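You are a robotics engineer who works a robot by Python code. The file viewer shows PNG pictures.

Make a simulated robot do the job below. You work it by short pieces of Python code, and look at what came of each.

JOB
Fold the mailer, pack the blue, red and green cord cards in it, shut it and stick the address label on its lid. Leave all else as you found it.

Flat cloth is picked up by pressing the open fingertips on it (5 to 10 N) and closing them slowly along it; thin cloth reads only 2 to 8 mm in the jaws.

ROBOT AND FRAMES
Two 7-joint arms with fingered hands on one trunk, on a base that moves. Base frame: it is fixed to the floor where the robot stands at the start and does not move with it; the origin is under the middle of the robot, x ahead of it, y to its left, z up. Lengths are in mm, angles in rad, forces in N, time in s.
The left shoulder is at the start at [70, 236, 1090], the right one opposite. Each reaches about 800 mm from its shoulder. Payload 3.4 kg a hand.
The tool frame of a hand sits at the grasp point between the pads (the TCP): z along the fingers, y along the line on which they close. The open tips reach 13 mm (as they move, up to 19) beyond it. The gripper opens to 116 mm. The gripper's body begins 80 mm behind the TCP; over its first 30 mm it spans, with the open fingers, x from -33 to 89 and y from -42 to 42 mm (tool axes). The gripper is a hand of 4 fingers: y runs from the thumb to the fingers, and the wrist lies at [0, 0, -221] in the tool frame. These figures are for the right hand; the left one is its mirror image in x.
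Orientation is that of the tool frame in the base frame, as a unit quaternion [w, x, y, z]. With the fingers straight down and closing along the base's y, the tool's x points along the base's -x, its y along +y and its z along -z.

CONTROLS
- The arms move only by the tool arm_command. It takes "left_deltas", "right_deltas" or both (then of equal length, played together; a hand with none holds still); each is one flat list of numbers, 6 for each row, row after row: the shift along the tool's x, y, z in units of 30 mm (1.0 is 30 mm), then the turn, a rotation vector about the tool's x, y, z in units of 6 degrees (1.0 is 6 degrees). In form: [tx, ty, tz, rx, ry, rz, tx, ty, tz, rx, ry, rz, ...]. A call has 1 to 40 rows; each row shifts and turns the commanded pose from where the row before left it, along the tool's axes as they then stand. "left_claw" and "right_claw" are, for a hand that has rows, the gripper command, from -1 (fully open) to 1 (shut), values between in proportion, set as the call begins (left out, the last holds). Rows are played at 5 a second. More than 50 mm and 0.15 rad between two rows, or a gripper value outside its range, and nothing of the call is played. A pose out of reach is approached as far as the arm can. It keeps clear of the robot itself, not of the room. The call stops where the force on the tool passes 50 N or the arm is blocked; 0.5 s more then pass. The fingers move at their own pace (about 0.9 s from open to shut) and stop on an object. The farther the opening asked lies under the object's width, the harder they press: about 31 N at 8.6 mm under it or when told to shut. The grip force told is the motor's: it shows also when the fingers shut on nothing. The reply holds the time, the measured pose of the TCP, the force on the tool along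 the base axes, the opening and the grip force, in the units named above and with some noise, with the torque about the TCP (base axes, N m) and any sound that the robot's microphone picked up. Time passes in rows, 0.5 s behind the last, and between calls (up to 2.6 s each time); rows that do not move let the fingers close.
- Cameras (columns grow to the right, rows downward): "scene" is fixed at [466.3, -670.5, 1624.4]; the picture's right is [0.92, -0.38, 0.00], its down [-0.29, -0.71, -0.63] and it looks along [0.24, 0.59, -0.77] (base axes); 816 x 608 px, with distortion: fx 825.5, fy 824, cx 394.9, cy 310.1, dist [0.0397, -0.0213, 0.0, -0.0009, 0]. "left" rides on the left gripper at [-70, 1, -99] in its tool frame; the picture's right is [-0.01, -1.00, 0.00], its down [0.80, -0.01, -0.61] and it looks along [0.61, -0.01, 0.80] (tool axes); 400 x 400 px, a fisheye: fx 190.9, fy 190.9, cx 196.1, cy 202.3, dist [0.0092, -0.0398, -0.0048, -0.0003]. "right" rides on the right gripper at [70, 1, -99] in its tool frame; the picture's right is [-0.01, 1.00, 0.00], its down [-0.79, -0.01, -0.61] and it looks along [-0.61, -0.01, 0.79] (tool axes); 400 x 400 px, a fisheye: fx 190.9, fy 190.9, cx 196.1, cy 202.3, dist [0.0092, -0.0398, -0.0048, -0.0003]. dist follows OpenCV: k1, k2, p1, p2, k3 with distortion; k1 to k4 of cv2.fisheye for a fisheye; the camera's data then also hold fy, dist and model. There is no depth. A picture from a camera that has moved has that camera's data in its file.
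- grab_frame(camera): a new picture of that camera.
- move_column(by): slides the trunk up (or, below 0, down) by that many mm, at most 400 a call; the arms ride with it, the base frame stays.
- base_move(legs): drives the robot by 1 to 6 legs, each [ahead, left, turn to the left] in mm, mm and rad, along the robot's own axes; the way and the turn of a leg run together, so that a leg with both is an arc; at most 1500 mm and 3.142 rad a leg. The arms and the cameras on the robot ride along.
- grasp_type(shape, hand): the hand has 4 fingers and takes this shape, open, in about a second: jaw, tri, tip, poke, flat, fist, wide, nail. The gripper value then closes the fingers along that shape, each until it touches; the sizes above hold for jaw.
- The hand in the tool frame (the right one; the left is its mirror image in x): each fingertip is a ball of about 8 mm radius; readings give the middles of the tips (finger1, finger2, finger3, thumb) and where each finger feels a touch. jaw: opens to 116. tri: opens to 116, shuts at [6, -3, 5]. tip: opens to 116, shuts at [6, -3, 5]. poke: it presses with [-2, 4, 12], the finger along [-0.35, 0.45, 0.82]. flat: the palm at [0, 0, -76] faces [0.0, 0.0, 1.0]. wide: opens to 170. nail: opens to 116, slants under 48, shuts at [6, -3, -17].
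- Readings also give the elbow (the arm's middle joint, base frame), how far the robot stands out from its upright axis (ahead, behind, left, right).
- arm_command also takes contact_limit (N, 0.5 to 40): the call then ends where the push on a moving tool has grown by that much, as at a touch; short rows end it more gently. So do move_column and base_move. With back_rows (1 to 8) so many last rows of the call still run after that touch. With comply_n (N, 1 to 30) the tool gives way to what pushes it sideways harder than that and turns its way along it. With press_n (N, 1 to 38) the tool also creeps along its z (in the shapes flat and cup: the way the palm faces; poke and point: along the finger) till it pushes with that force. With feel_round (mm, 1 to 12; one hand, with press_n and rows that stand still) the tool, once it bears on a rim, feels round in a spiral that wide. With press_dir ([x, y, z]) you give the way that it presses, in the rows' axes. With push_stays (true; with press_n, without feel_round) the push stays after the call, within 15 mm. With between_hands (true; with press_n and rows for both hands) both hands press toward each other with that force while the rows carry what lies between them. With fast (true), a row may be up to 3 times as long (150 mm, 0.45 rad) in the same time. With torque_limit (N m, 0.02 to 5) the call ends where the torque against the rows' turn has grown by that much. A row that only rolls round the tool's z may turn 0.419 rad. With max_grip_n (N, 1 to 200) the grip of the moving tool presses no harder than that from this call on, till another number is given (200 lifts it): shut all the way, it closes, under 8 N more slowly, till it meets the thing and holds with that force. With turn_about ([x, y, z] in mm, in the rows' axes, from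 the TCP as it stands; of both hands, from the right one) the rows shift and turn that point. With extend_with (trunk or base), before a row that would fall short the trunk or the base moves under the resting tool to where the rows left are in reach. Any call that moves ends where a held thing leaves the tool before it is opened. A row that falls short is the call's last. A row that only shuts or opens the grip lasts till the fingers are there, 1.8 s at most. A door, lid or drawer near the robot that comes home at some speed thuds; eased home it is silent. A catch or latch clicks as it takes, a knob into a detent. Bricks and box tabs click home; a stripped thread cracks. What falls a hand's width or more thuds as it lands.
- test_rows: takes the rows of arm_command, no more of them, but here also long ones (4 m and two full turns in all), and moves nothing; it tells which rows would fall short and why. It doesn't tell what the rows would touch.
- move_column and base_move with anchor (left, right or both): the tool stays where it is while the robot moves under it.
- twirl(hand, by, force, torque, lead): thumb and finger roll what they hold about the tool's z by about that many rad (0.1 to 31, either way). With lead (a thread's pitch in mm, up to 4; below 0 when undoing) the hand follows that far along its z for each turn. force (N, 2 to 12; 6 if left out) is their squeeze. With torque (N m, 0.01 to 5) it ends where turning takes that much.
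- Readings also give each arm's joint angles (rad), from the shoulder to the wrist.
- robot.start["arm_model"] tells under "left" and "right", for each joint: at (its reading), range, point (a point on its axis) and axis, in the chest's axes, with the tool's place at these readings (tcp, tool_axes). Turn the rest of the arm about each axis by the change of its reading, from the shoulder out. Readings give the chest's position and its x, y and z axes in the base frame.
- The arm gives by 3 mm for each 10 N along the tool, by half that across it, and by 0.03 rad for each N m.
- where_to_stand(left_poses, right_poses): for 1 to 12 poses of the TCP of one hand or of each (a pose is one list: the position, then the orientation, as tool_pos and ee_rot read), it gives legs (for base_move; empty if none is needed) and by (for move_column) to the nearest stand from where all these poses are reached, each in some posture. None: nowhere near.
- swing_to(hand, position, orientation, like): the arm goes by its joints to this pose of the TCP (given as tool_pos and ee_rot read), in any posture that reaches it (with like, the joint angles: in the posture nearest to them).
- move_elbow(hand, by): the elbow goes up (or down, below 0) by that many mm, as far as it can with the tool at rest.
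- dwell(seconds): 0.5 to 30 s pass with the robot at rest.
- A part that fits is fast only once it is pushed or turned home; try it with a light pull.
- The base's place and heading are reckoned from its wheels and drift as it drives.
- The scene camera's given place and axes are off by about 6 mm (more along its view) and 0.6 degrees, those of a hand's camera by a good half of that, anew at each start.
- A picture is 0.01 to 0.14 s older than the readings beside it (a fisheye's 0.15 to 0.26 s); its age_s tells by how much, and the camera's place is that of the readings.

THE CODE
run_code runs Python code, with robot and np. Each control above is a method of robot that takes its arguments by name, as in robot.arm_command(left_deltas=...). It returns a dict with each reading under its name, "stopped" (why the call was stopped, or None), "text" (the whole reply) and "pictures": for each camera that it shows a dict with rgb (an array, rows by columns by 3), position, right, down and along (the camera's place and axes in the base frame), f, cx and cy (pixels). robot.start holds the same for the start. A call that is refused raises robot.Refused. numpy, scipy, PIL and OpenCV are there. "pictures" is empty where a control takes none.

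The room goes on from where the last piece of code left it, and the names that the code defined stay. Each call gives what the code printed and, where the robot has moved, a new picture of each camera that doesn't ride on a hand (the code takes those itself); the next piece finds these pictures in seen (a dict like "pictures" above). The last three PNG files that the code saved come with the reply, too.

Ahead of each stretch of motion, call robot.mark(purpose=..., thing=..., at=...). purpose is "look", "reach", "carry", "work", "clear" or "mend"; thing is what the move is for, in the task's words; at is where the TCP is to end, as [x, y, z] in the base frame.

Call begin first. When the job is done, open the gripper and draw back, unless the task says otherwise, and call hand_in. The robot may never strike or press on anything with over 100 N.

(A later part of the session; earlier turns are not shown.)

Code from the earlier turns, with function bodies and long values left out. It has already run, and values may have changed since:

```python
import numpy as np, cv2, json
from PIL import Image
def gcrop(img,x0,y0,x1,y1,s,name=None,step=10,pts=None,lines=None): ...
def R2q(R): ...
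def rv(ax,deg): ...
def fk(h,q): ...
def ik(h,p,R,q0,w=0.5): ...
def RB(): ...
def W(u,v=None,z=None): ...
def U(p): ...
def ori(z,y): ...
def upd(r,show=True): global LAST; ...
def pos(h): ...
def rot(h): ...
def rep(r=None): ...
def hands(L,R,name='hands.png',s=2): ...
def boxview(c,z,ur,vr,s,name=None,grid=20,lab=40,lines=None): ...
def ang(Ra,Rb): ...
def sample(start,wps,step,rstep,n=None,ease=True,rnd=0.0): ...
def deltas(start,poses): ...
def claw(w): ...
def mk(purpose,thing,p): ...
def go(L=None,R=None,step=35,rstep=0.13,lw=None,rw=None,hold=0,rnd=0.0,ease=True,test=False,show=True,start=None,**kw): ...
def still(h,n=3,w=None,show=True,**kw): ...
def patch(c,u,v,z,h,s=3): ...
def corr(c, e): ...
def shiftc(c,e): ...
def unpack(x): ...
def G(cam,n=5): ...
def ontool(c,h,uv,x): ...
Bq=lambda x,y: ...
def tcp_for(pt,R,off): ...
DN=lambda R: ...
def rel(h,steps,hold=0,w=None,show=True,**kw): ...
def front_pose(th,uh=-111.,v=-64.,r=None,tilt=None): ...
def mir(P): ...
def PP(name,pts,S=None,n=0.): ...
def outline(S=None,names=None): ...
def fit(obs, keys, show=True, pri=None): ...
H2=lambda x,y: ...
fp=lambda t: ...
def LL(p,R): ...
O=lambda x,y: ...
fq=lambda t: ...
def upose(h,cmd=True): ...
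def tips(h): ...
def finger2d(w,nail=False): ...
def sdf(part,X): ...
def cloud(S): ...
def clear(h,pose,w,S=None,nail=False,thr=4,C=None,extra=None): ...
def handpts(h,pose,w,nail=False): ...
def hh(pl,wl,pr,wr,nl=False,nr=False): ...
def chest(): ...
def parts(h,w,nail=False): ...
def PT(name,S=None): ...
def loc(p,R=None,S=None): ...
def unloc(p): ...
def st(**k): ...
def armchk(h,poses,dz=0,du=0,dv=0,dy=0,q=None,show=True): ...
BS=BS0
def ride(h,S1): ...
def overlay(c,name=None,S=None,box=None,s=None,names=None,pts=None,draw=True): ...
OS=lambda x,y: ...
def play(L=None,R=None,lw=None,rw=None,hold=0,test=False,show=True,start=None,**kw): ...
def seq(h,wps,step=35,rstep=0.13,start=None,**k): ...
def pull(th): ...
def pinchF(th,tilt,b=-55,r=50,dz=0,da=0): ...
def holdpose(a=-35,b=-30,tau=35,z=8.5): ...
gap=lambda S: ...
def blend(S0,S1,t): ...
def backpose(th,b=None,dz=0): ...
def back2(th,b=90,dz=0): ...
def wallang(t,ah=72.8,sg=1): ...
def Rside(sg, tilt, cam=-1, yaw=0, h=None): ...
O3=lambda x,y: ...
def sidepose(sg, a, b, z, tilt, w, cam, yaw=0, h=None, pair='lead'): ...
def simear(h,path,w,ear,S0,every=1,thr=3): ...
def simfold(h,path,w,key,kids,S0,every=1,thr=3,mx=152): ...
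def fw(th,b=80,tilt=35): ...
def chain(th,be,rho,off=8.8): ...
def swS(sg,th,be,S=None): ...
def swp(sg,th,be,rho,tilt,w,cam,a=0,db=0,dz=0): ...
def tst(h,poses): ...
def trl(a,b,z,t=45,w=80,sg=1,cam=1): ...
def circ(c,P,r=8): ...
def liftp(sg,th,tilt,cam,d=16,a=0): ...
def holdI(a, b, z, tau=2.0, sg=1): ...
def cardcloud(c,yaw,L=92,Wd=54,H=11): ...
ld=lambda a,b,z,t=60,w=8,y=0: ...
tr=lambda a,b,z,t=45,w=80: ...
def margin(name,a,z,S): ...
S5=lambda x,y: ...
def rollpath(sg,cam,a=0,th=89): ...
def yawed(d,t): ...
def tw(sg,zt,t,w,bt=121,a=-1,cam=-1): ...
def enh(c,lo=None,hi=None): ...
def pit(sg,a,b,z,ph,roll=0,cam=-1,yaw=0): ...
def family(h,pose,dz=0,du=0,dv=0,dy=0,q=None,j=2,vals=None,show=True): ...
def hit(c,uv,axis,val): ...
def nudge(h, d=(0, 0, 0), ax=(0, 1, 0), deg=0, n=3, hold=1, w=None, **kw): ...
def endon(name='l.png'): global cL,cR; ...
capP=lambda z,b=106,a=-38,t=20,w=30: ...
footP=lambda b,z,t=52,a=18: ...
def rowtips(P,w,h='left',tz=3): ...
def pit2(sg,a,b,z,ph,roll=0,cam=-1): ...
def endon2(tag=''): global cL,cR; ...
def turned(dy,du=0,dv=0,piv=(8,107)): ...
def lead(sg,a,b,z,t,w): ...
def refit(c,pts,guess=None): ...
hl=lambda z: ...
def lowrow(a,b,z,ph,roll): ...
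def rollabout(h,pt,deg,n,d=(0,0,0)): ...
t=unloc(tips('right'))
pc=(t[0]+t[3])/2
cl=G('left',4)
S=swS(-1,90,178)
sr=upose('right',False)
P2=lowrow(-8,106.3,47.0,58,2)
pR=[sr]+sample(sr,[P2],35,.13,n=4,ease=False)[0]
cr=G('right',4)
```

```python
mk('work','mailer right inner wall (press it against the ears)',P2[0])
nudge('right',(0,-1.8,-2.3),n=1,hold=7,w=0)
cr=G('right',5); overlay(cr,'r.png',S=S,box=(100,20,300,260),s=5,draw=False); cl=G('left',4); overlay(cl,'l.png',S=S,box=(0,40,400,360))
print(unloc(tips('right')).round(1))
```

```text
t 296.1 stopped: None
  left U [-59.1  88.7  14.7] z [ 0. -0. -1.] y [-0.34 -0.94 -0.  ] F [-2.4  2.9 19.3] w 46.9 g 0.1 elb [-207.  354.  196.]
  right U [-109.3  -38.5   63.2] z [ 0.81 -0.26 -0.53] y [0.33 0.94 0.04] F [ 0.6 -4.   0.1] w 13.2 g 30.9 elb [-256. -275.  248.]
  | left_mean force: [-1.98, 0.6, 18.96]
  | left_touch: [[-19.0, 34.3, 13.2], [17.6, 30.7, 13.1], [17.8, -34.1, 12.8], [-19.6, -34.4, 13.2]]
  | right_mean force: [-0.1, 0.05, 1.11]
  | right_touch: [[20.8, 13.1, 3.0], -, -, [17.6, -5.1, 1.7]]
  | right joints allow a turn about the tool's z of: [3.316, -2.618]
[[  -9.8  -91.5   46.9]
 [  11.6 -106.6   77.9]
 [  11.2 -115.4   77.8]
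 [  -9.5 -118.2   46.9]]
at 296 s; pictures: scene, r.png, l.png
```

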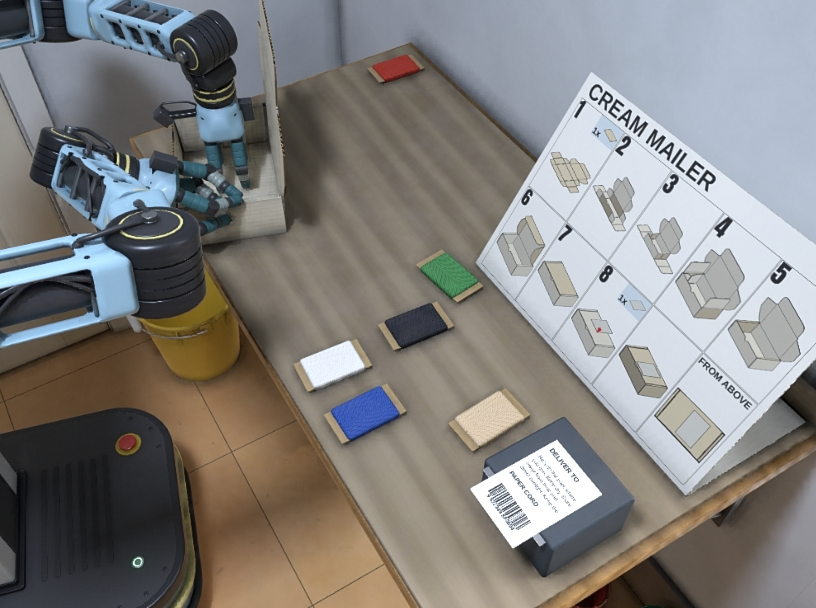

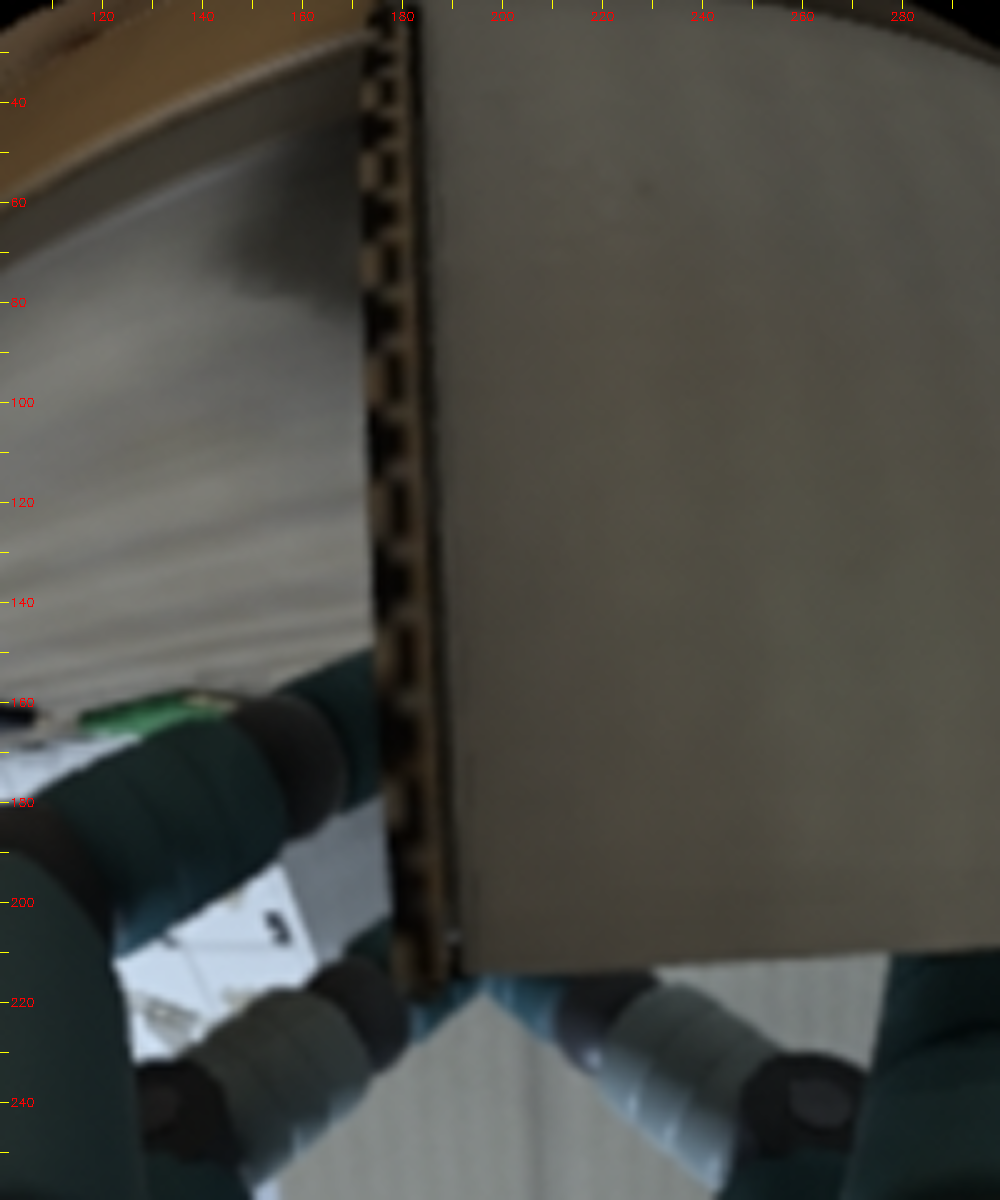

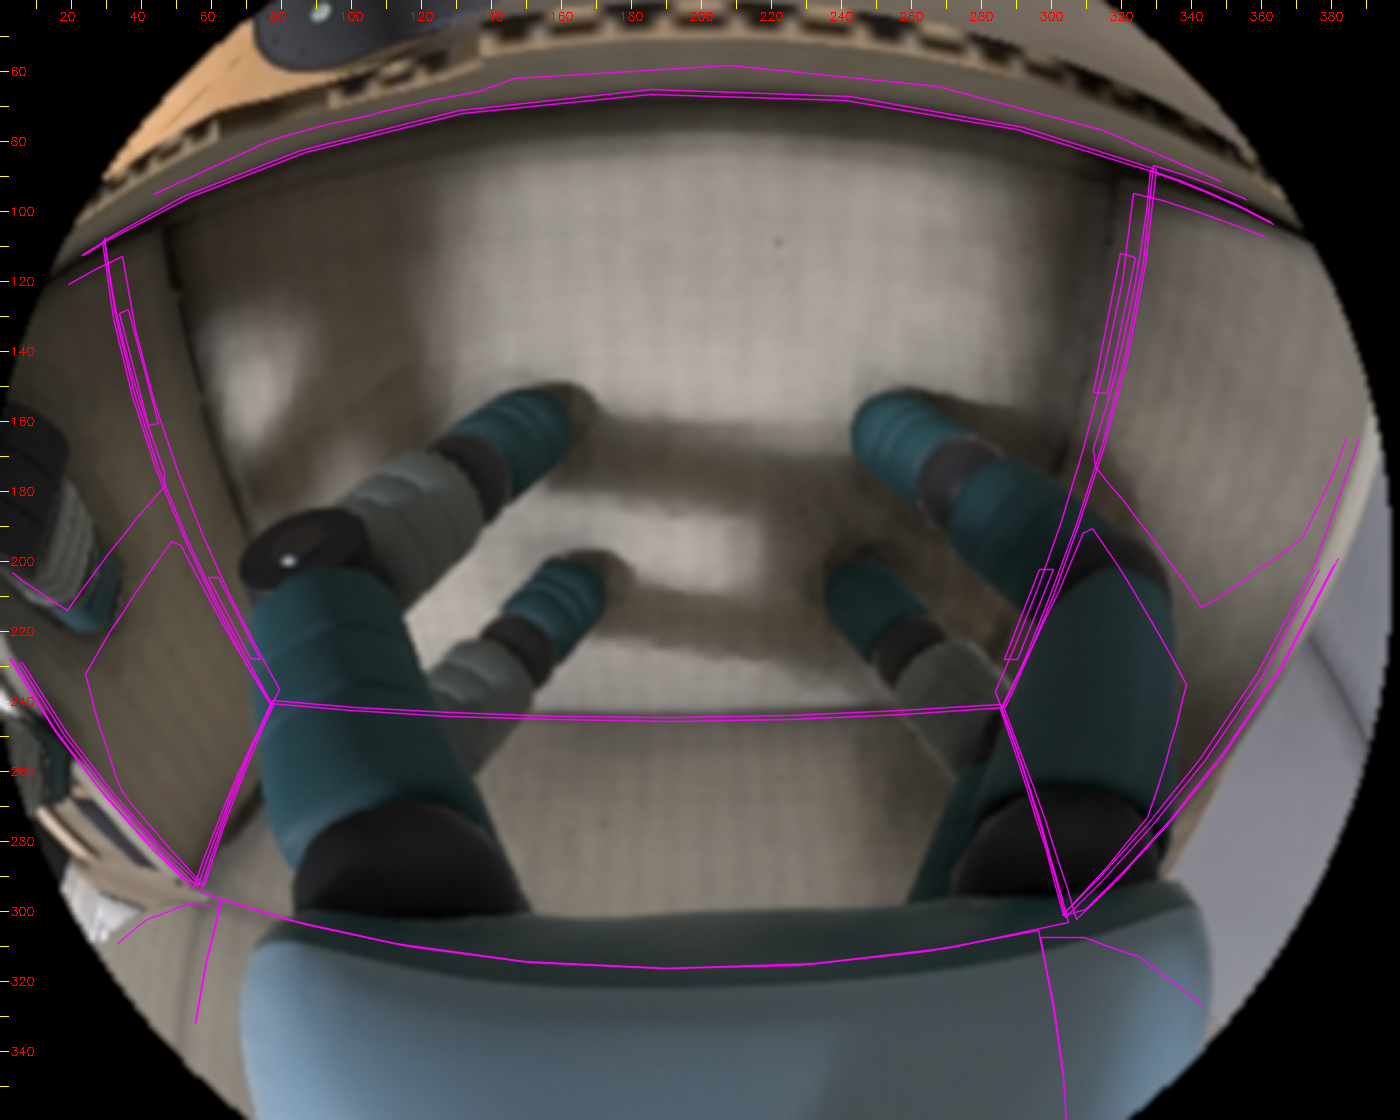

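```python
t=unloc(tips('right')); pc=(t[0]+t[3])/2; print(pc)
pR,sr=rollabout('right',pc,20,5,(0,-1.5,2.5))
print(rowtips(pR[-1],2,tz=5)); print(tst('right',pR))
print([x for x in clear('right',pR[-1],6,S,thr=6) if not(x[2] in('f1d','thd') and x[1] in('oR','sR','iR','eFR','eBR'))])
mk('work','mailer right inner wall (work its tabs to the slots)',pR[-1][0])
play(R=pR,hold=2,start={'right':sr})
cr=G('right',5); overlay(cr,'r.png',S=S,box=(100,20,300,260),s=5,draw=False); cl=G('left',4); overlay(cl,'l.png',S=S,box=(0,40,400,360))
print(unloc(tips('right')).round(1))
```

```text
[  -9.61982732 -104.81315295   46.90243047]
[[  12.6 -113.5   78.9]
 [  -7.4 -101.1   49. ]
 [  -7.5 -117.8   42.2]
 [  12.5 -130.1   72.1]]
every row is in reach
[(0.9, 'iR', 'f1m'), (2.3, 'oR', 'f2d'), (2.3, 'sR', 'f2d'), (3.0, 'sR', 'f1m'), (4.5, 'iR', 'f2d')]
t 298.1 stopped: None
  left U [-59.3  88.1  14.8] z [ 0.  0. -1.] y [-0.34 -0.94 -0.  ] F [-2.7  2.3 18.8] w 49.0 g 0.1 elb [-202.  353.  196.]
  right U [-112.   -44.7   63. ] z [ 0.86 -0.1  -0.49] y [0.31 0.88 0.37] F [-0.6 -6.2  0.9] w 10.9 g 31.1 elb [-267. -318.  235.]
  | left_mean force: [-3.0, 2.25, 19.42]
  | left_touch: [[-18.8, 33.7, 13.1], [17.6, 35.5, 13.6], [18.1, -36.4, 14.4], [-19.2, -36.1, 14.1]]
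  | right_mean force: [0.94, -6.41, -0.07]
  | right_touch: [[17.3, 12.7, 1.9], -, -, [18.4, -4.0, 1.7]]
  | right joints allow a turn about the tool's z of: [3.316, -2.618]
[[ -10.3  -94.4   53.4]
 [  10.5 -117.3   77.6]
 [   9.9 -125.5   74.8]
 [ -10.6 -117.6   45.9]]
at 298 s; pictures: scene, r.png, l.png
```

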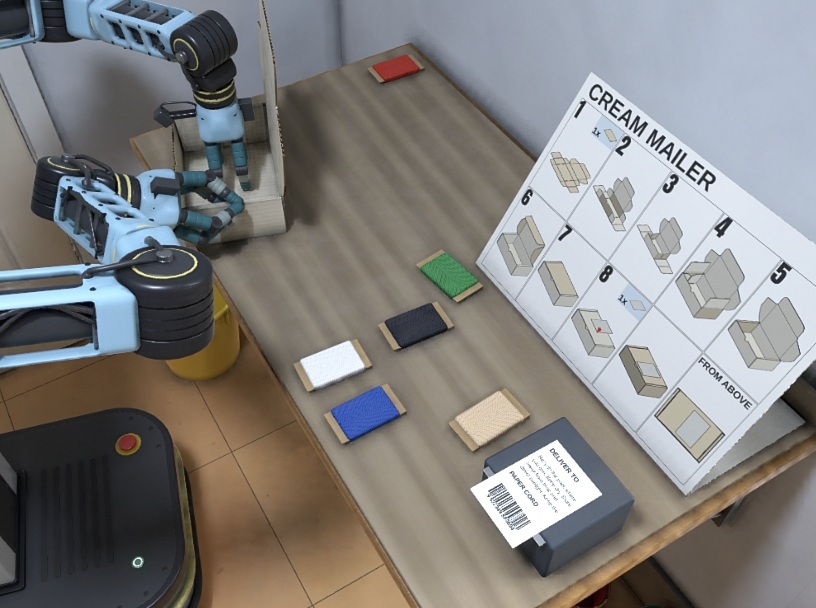

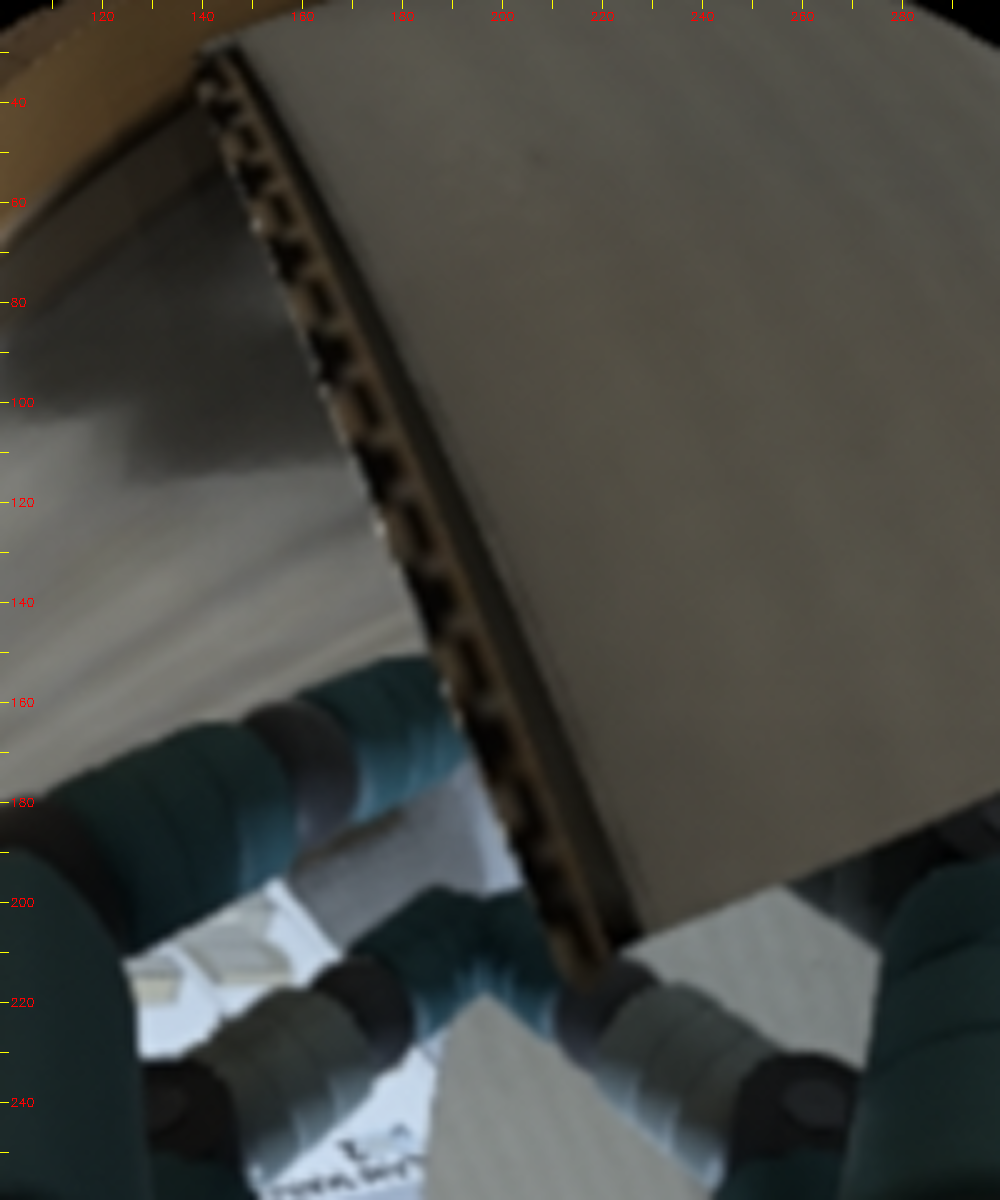

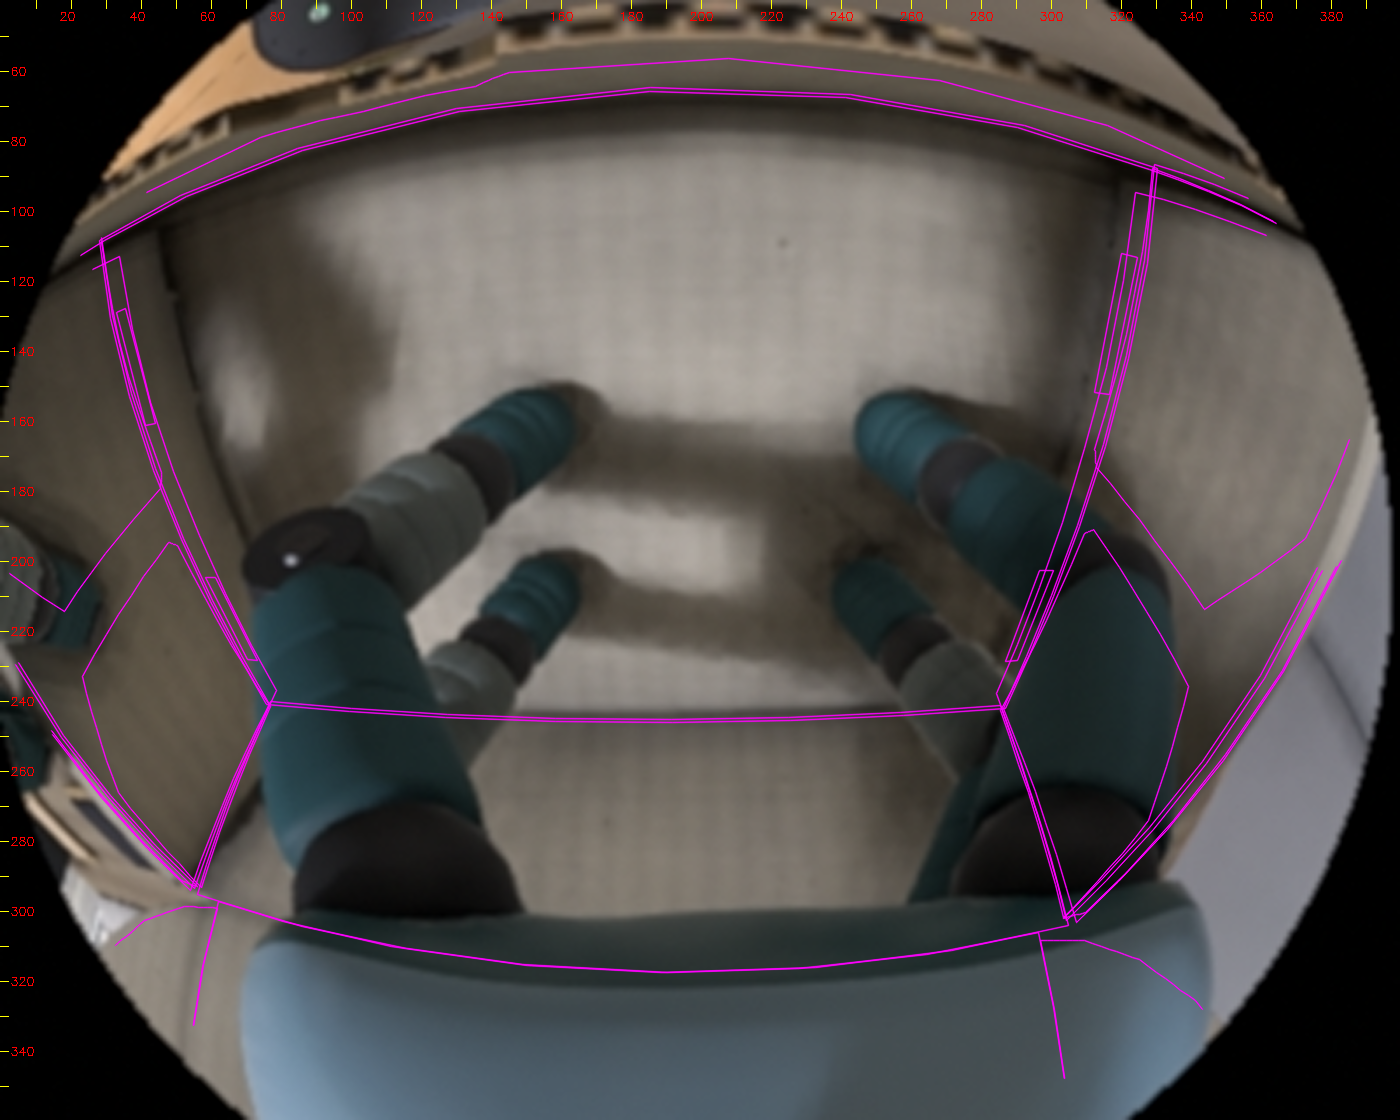

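```python
cl=G('left',14); cs=G('scene',12)
gcrop(enh(cl,15,110)['rgb'],0,90,110,300,5.5,'l.png')
gcrop(enh(cs,30,170)['rgb'],225,175,300,245,14,'s.png')
for q in[(46,105),(50,122.5),(57,153),(70,190)]: print(q,hit(cl,q,2,1.5).round(1))
for q in[(318,92),(315,130),(307,160)]: print(q,hit(cl,q,2,1.5).round(1))
```

```text
(46, 105) [-67.1 -84.6   1.5]
(50, 122.5) [-52.3 -83.2   1.5]
(57, 153) [-27.  -83.6   1.5]
(70, 190) [  7.1 -83.4   1.5]
(318, 92) [-66.4  98.7   1.5]
(315, 130) [-39.2 100.7   1.5]
(307, 160) [-16.   99.8   1.5]
at 298 s; pictures: l.png, s.png
```

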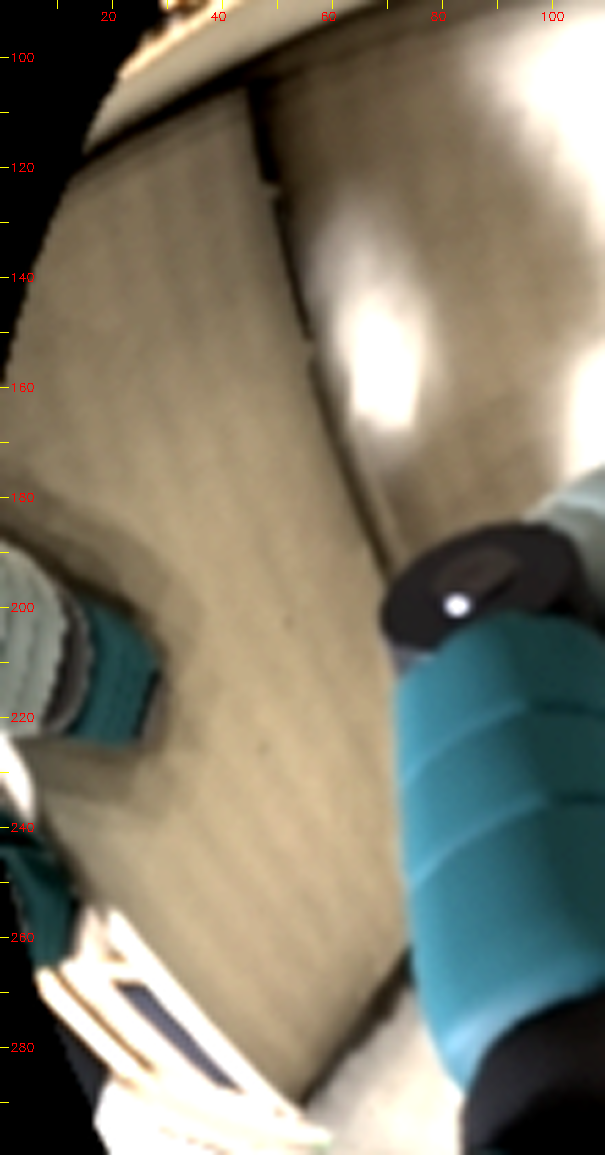

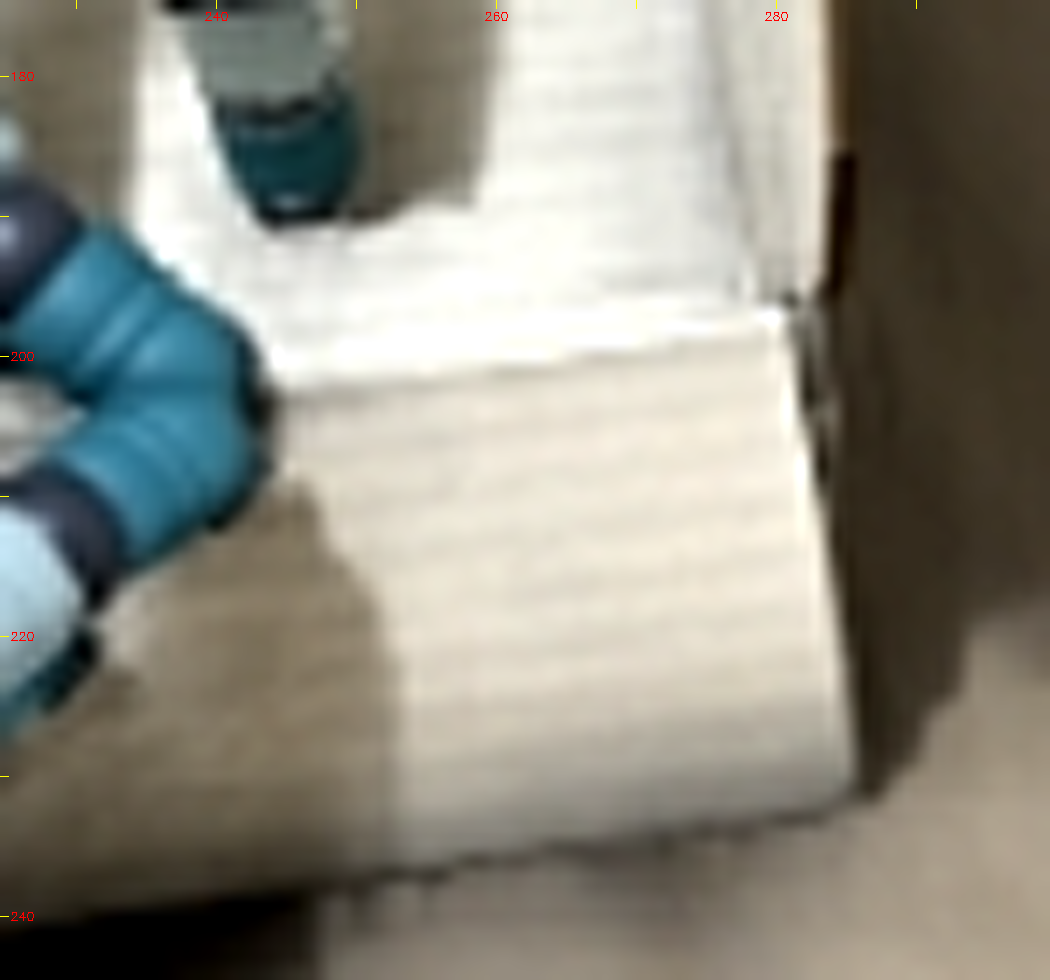

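```python
sr=upose('right',False)
l0=unloc(sr[0]+sr[1]@np.array([19,0,4.])); print(l0)
lr=np.array([-19,-101.,24.])
ws=[lowrow(*((l0+(lr-l0)*t**1.3)*[1,-1,1]),58*(1-t),22+(4-22)*min(1,1.5*t)) for t in(.25,.5,.75,1)]
pR=[sr]+seq('right',ws,start=sr,rstep=0.135)
S=swS(-1,88,156); PLn=upose('left',False)
for P in pR: print(unloc(P[0]).round(),[c for c in clear('right',P,38,S,thr=5) if c[2] not in('f1d','f2d','f3d','thd')][:3],hh(PLn,48,P,38))
print(tst('right',pR)); print(rowtips(pR[-1],38,tz=5))
mk('work','mailer right inner wall (pinch it low)',pR[-1][0])
play(R=pR,rw=38,start={'right':sr})
print(unloc(tips('right')).round(1))
cr=G('right',4); overlay(cr,'r0.png',S=S,box=(60,20,340,300),s=4)
```

```text
[  -8.97372965 -109.78871153   46.08457095]
[  -2. -117.   63.] [] (38.3, 'f1m')
[  -2. -116.   62.] [] (37.4, 'f1m')
[  -0. -114.   59.] [] (35.6, 'f1m')
[   1. -112.   56.] [] (33.4, 'f1m')
[   1. -109.   52.] [] (30.5, 'f1m')
[   2. -107.   48.] [] (27.2, 'f1m')
[   2. -106.   43.] [] (23.6, 'f1m')
[   1. -104.   37.] [] (19.4, 'f1p')
[   0. -102.   31.] [] (16.1, 'f1p')
[   0. -101.   28.] [] (13.9, 'f2p')
every row is in reach
[[  19.   -74.    24.9]
 [ -19.   -74.    24.9]
 [ -19.  -127.9   21.1]
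 [  19.  -127.9   21.1]]
t 303.3 stopped: None
  left U [-59.1  88.6  14.8] z [ 0. -0. -1.] y [-0.34 -0.94 -0.  ] F [-1.8  1.5 20.4] w 48.1 g 0.1 elb [-204.  356.  198.]
  right U [-104.   -28.3   30.4] z [ 0.03  0.08 -1.  ] y [0.32 0.94 0.08] F [-0.7  1.2  0.3] w 38.9 g 0.1 elb [-265. -309.  233.]
  | left_touch: [[-19.0, 34.0, 13.9], [17.2, 35.7, 13.7], [17.4, -35.2, 13.4], [-19.3, -34.8, 13.8]]
  | right_touch: [[19.4, 20.7, 8.2], [-19.4, 22.0, 7.8], -, -]
  | right joints allow a turn about the tool's z of: [3.316, -2.793]
[[ -19.5  -70.9   28.6]
 [  18.7  -71.2   27.6]
 [  18.9 -124.8   23.7]
 [ -18.6 -125.    23.9]]
at 303 s; pictures: scene, r0.png
```

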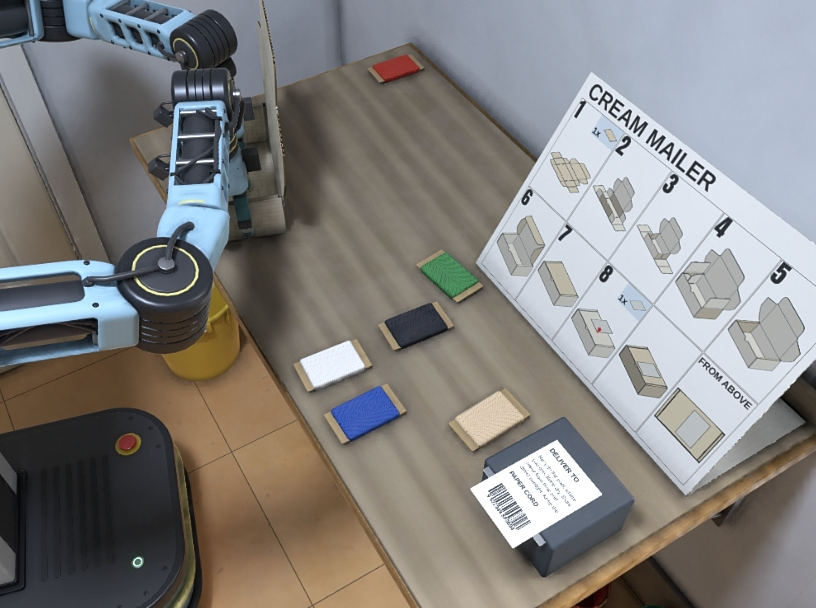

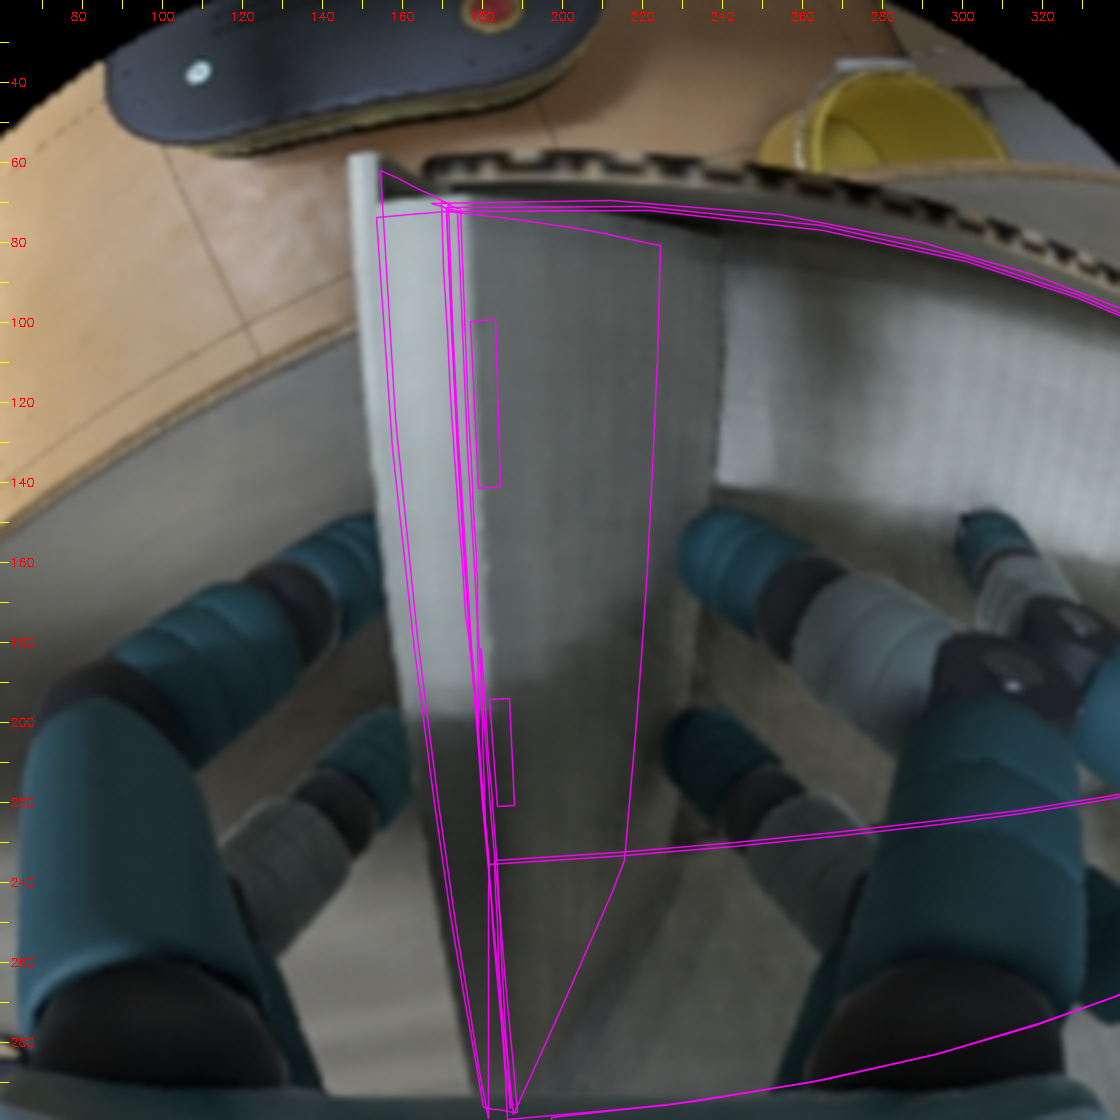

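```python
mk('work','mailer right inner wall (press it against the ears)',loc((0,-107.5,28))[0])
nudge('right',(0,-9,-1),n=1,hold=7,w=0)
S=swS(-1,90,178)
cr=G('right',5); overlay(cr,'r.png',S=S,box=(100,20,300,300),s=4.2,draw=False); cl=G('left',5); overlay(cl,'l.png',S=S,box=(0,40,400,360))
print(unloc(tips('right')).round(1))
```

```text
t 305.4 stopped: None
  left U [-58.8  88.4  14.6] z [ 0.  0. -1.] y [-0.34 -0.94 -0.  ] F [-0.6  4.1 18.8] w 49.4 g 0.1 elb [-203.  355.  197.]
  right U [-109.5  -39.3   25.3] z [ 0.02  0.07 -1.  ] y [0.32 0.94 0.07] F [-0.9 -8.7 -1.2] w 12.6 g 31.5 elb [-265. -318.  231.]
  | left_mean force: [-1.31, 1.3, 19.3]
  | left_touch: [[-18.2, 33.1, 12.6], [19.1, 35.1, 12.8], [19.8, -36.1, 13.1], [-18.1, -36.8, 13.0]]
  | right_mean force: [-0.06, -1.91, -0.05]
  | right_touch: [[19.6, 8.8, 0.8], [-19.4, 9.0, 0.9], [-19.8, 0.3, 2.3], [17.8, -0.2, 1.4]]
  | right joints allow a turn about the tool's z of: [3.316, -2.793]
[[ -20.6  -96.7   25.1]
 [  18.   -96.8   25.1]
 [  17.8 -115.    23.3]
 [ -19.5 -116.    23.4]]
at 305 s; pictures: scene, r.png, l.png
```

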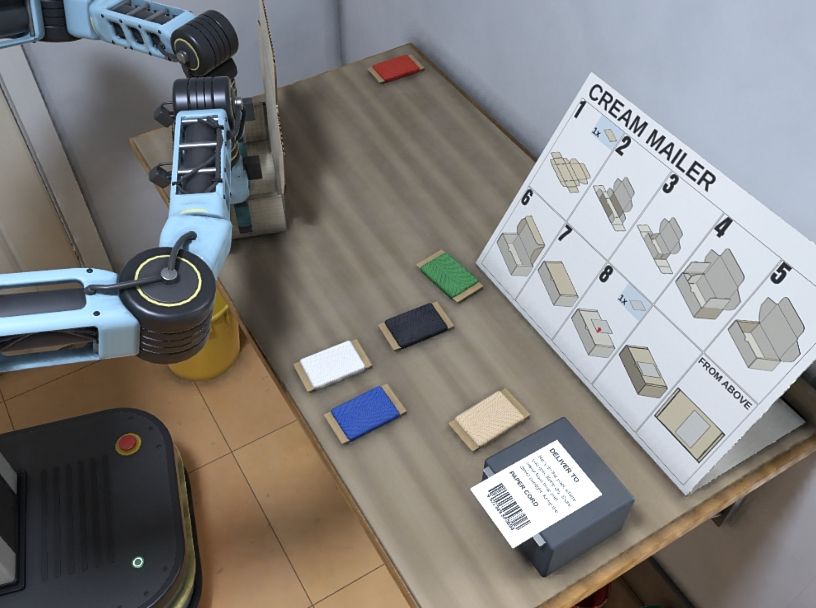

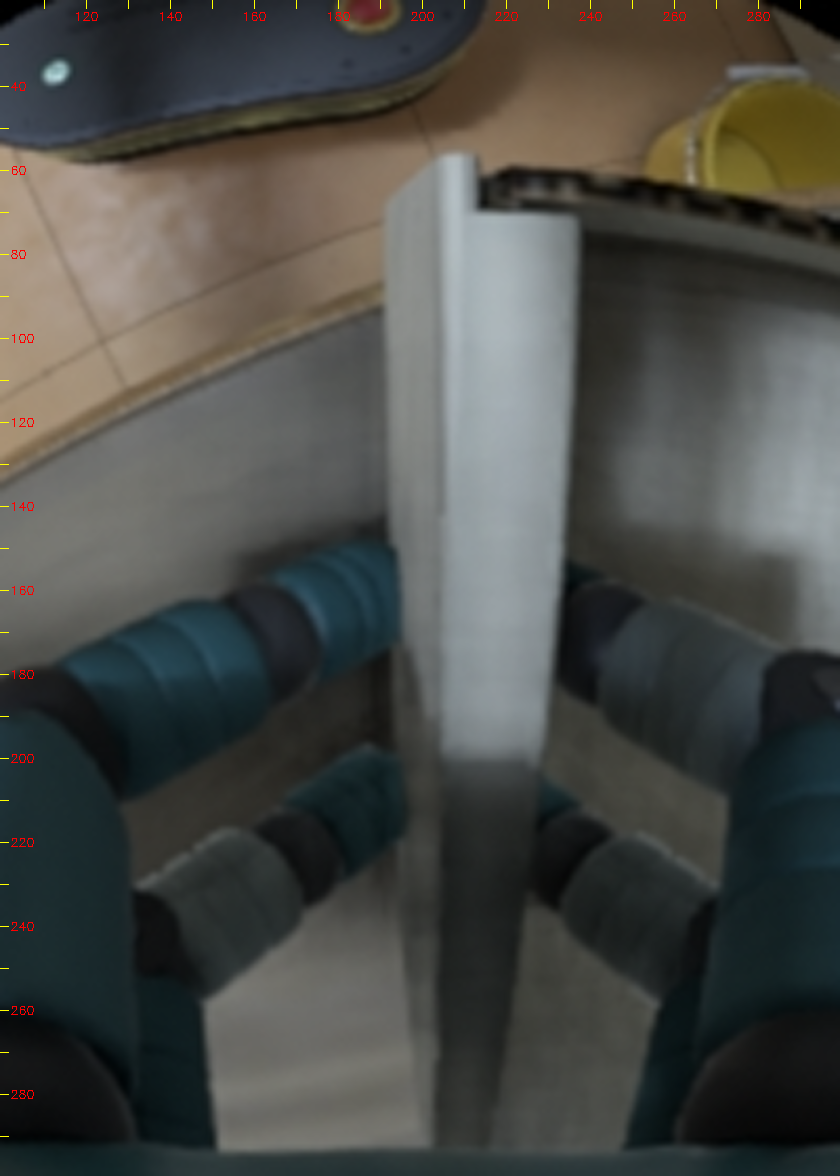

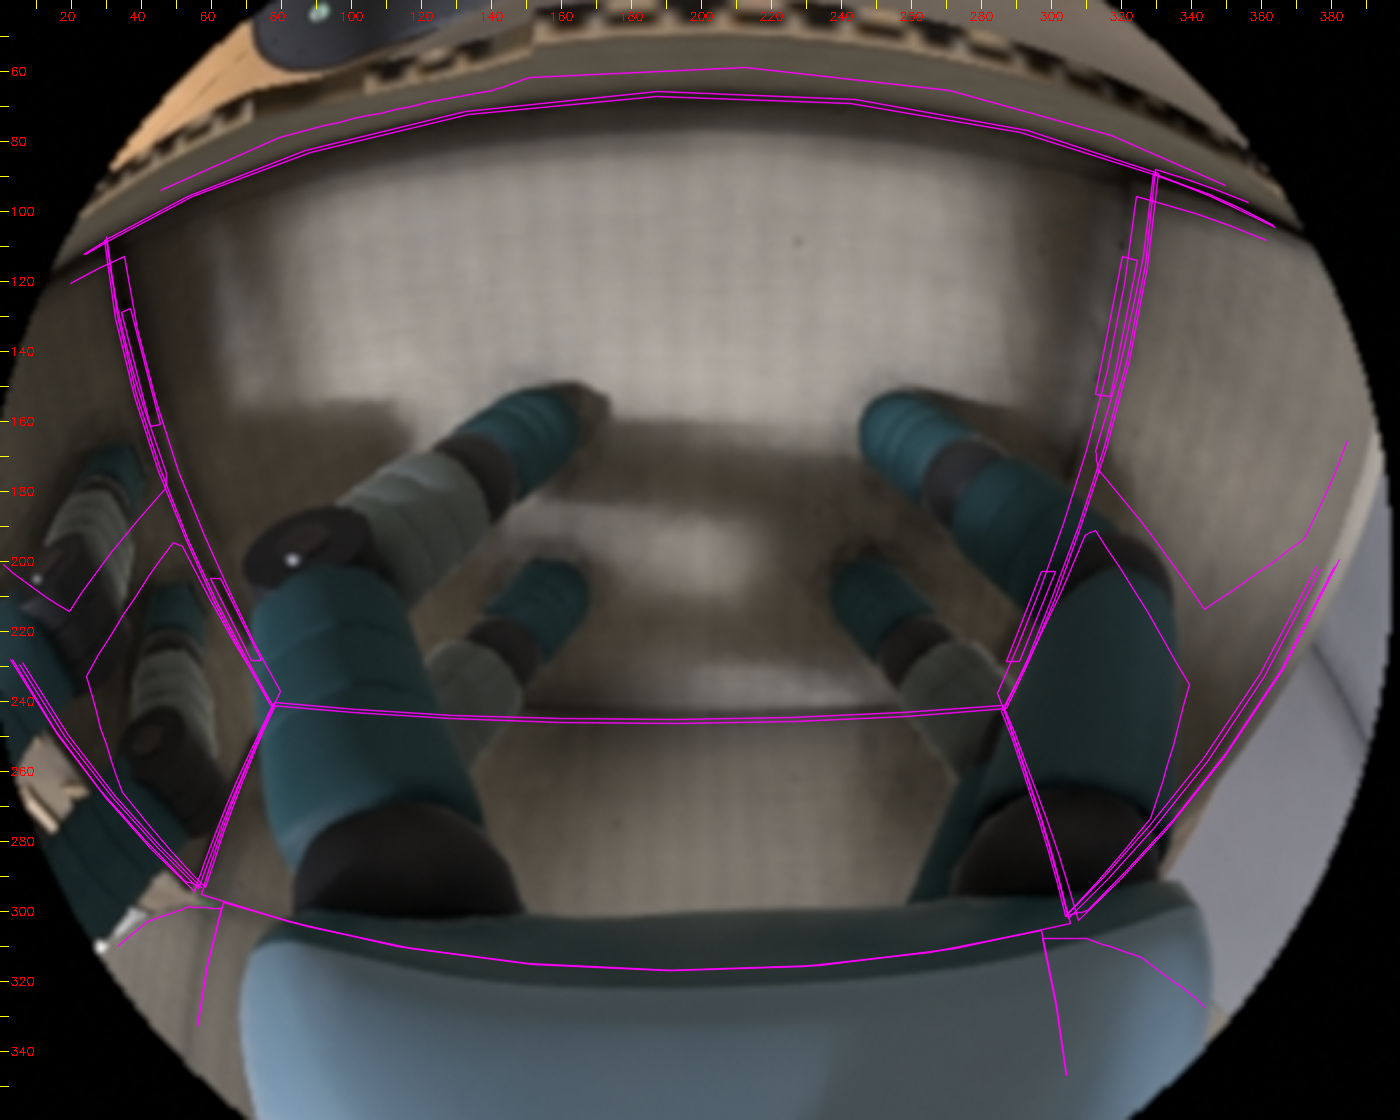

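```python
cl2=G('left',14)
a=gcrop(enh(cl,15,110)['rgb'],0,90,110,220,6); b=gcrop(enh(cl2,10,90)['rgb'],0,90,110,220,6)
Image.fromarray(np.hstack([a,b])).save('l.png')
print(hit(cl,(223.5,109),2,1.2).round(1),hit(cl2,(227.5,108.5),2,1.2).round(1))
```

```text
[-46.7  36.    1.2] [-47.1  38.3   1.2]
at 305 s; pictures: l.png
```

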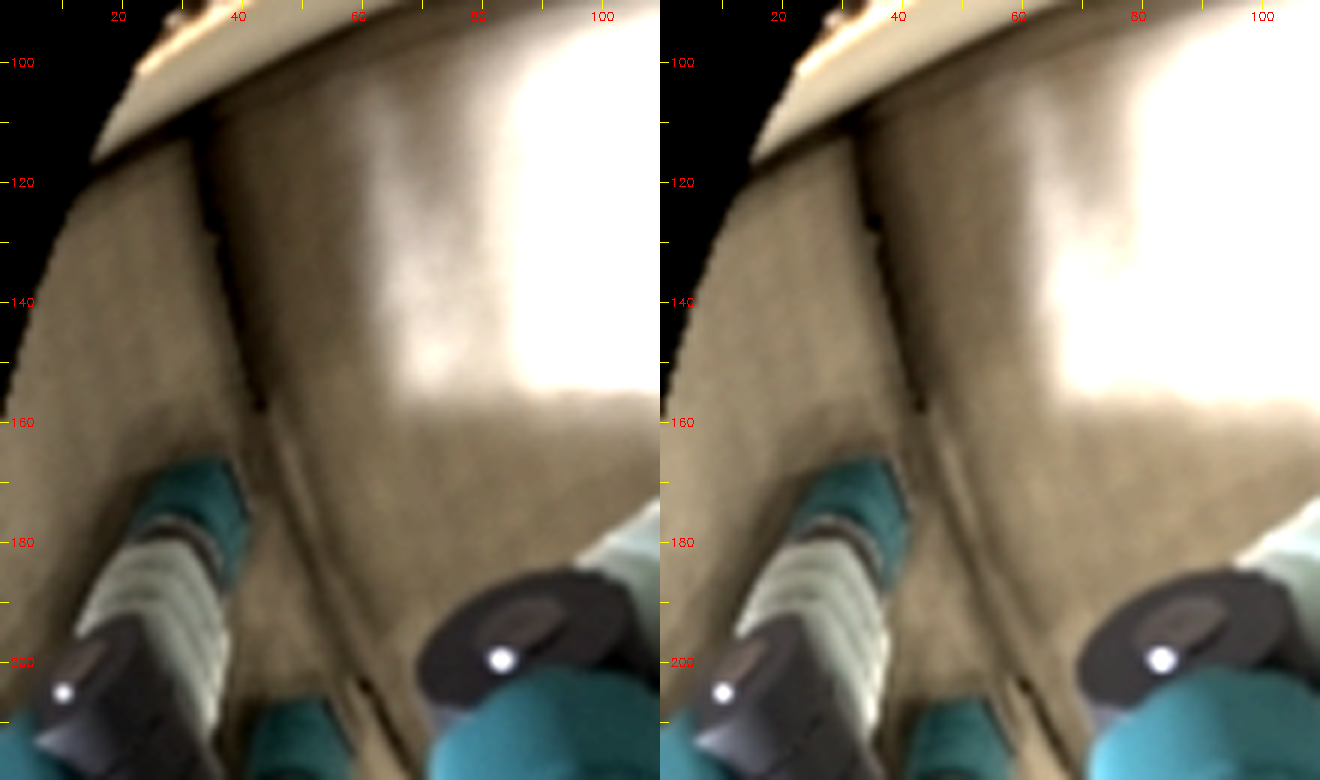

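```python
mk('work','mailer right inner wall (press its tabs home)',loc((0,-107.5,19))[0])
nudge('right',(0,-1.5,-7),n=4,hold=1,max_grip_n=8)
cl2=G('left',10); b=gcrop(enh(cl2,10,90)['rgb'],0,90,110,220,6)
cr=G('right',5); a=gcrop(cr['rgb'],150,40,260,170,6)
Image.fromarray(np.hstack([a,b])).save('l.png')
print(unloc(tips('right')).round(1))
```

```text
t 307.0 stopped: None
  left U [-58.9  88.1  14.4] z [ 0.01 -0.   -1.  ] y [-0.33 -0.94 -0.  ] F [ 1.4  4.1 18.9] w 48.1 g 0.1 elb [-205.  356.  195.]
  right U [-108.4  -39.1   25.4] z [ 0.02  0.08 -1.  ] y [0.32 0.94 0.08] F [-3.8 -8.2  9.7] w 10.8 g 7.9 elb [-267. -318.  231.]
  | left_touch: [[-20.1, 33.9, 13.5], [17.7, 35.4, 12.7], [16.9, -35.2, 14.2], [-17.8, -35.2, 12.8]]
  | right_touch: [[19.2, 10.3, 2.0], [-19.0, 9.5, 2.0], [-19.8, 0.2, 3.6], [18.2, 1.4, 2.7]]
  | right joints allow a turn about the tool's z of: [3.316, -2.793]
  | heard: click, click
[[ -19.3  -93.4   24.5]
 [  18.4  -93.4   24.1]
 [  18.7 -114.5   23.3]
 [ -18.9 -113.9   21.9]]
at 307 s; pictures: scene, l.png
```

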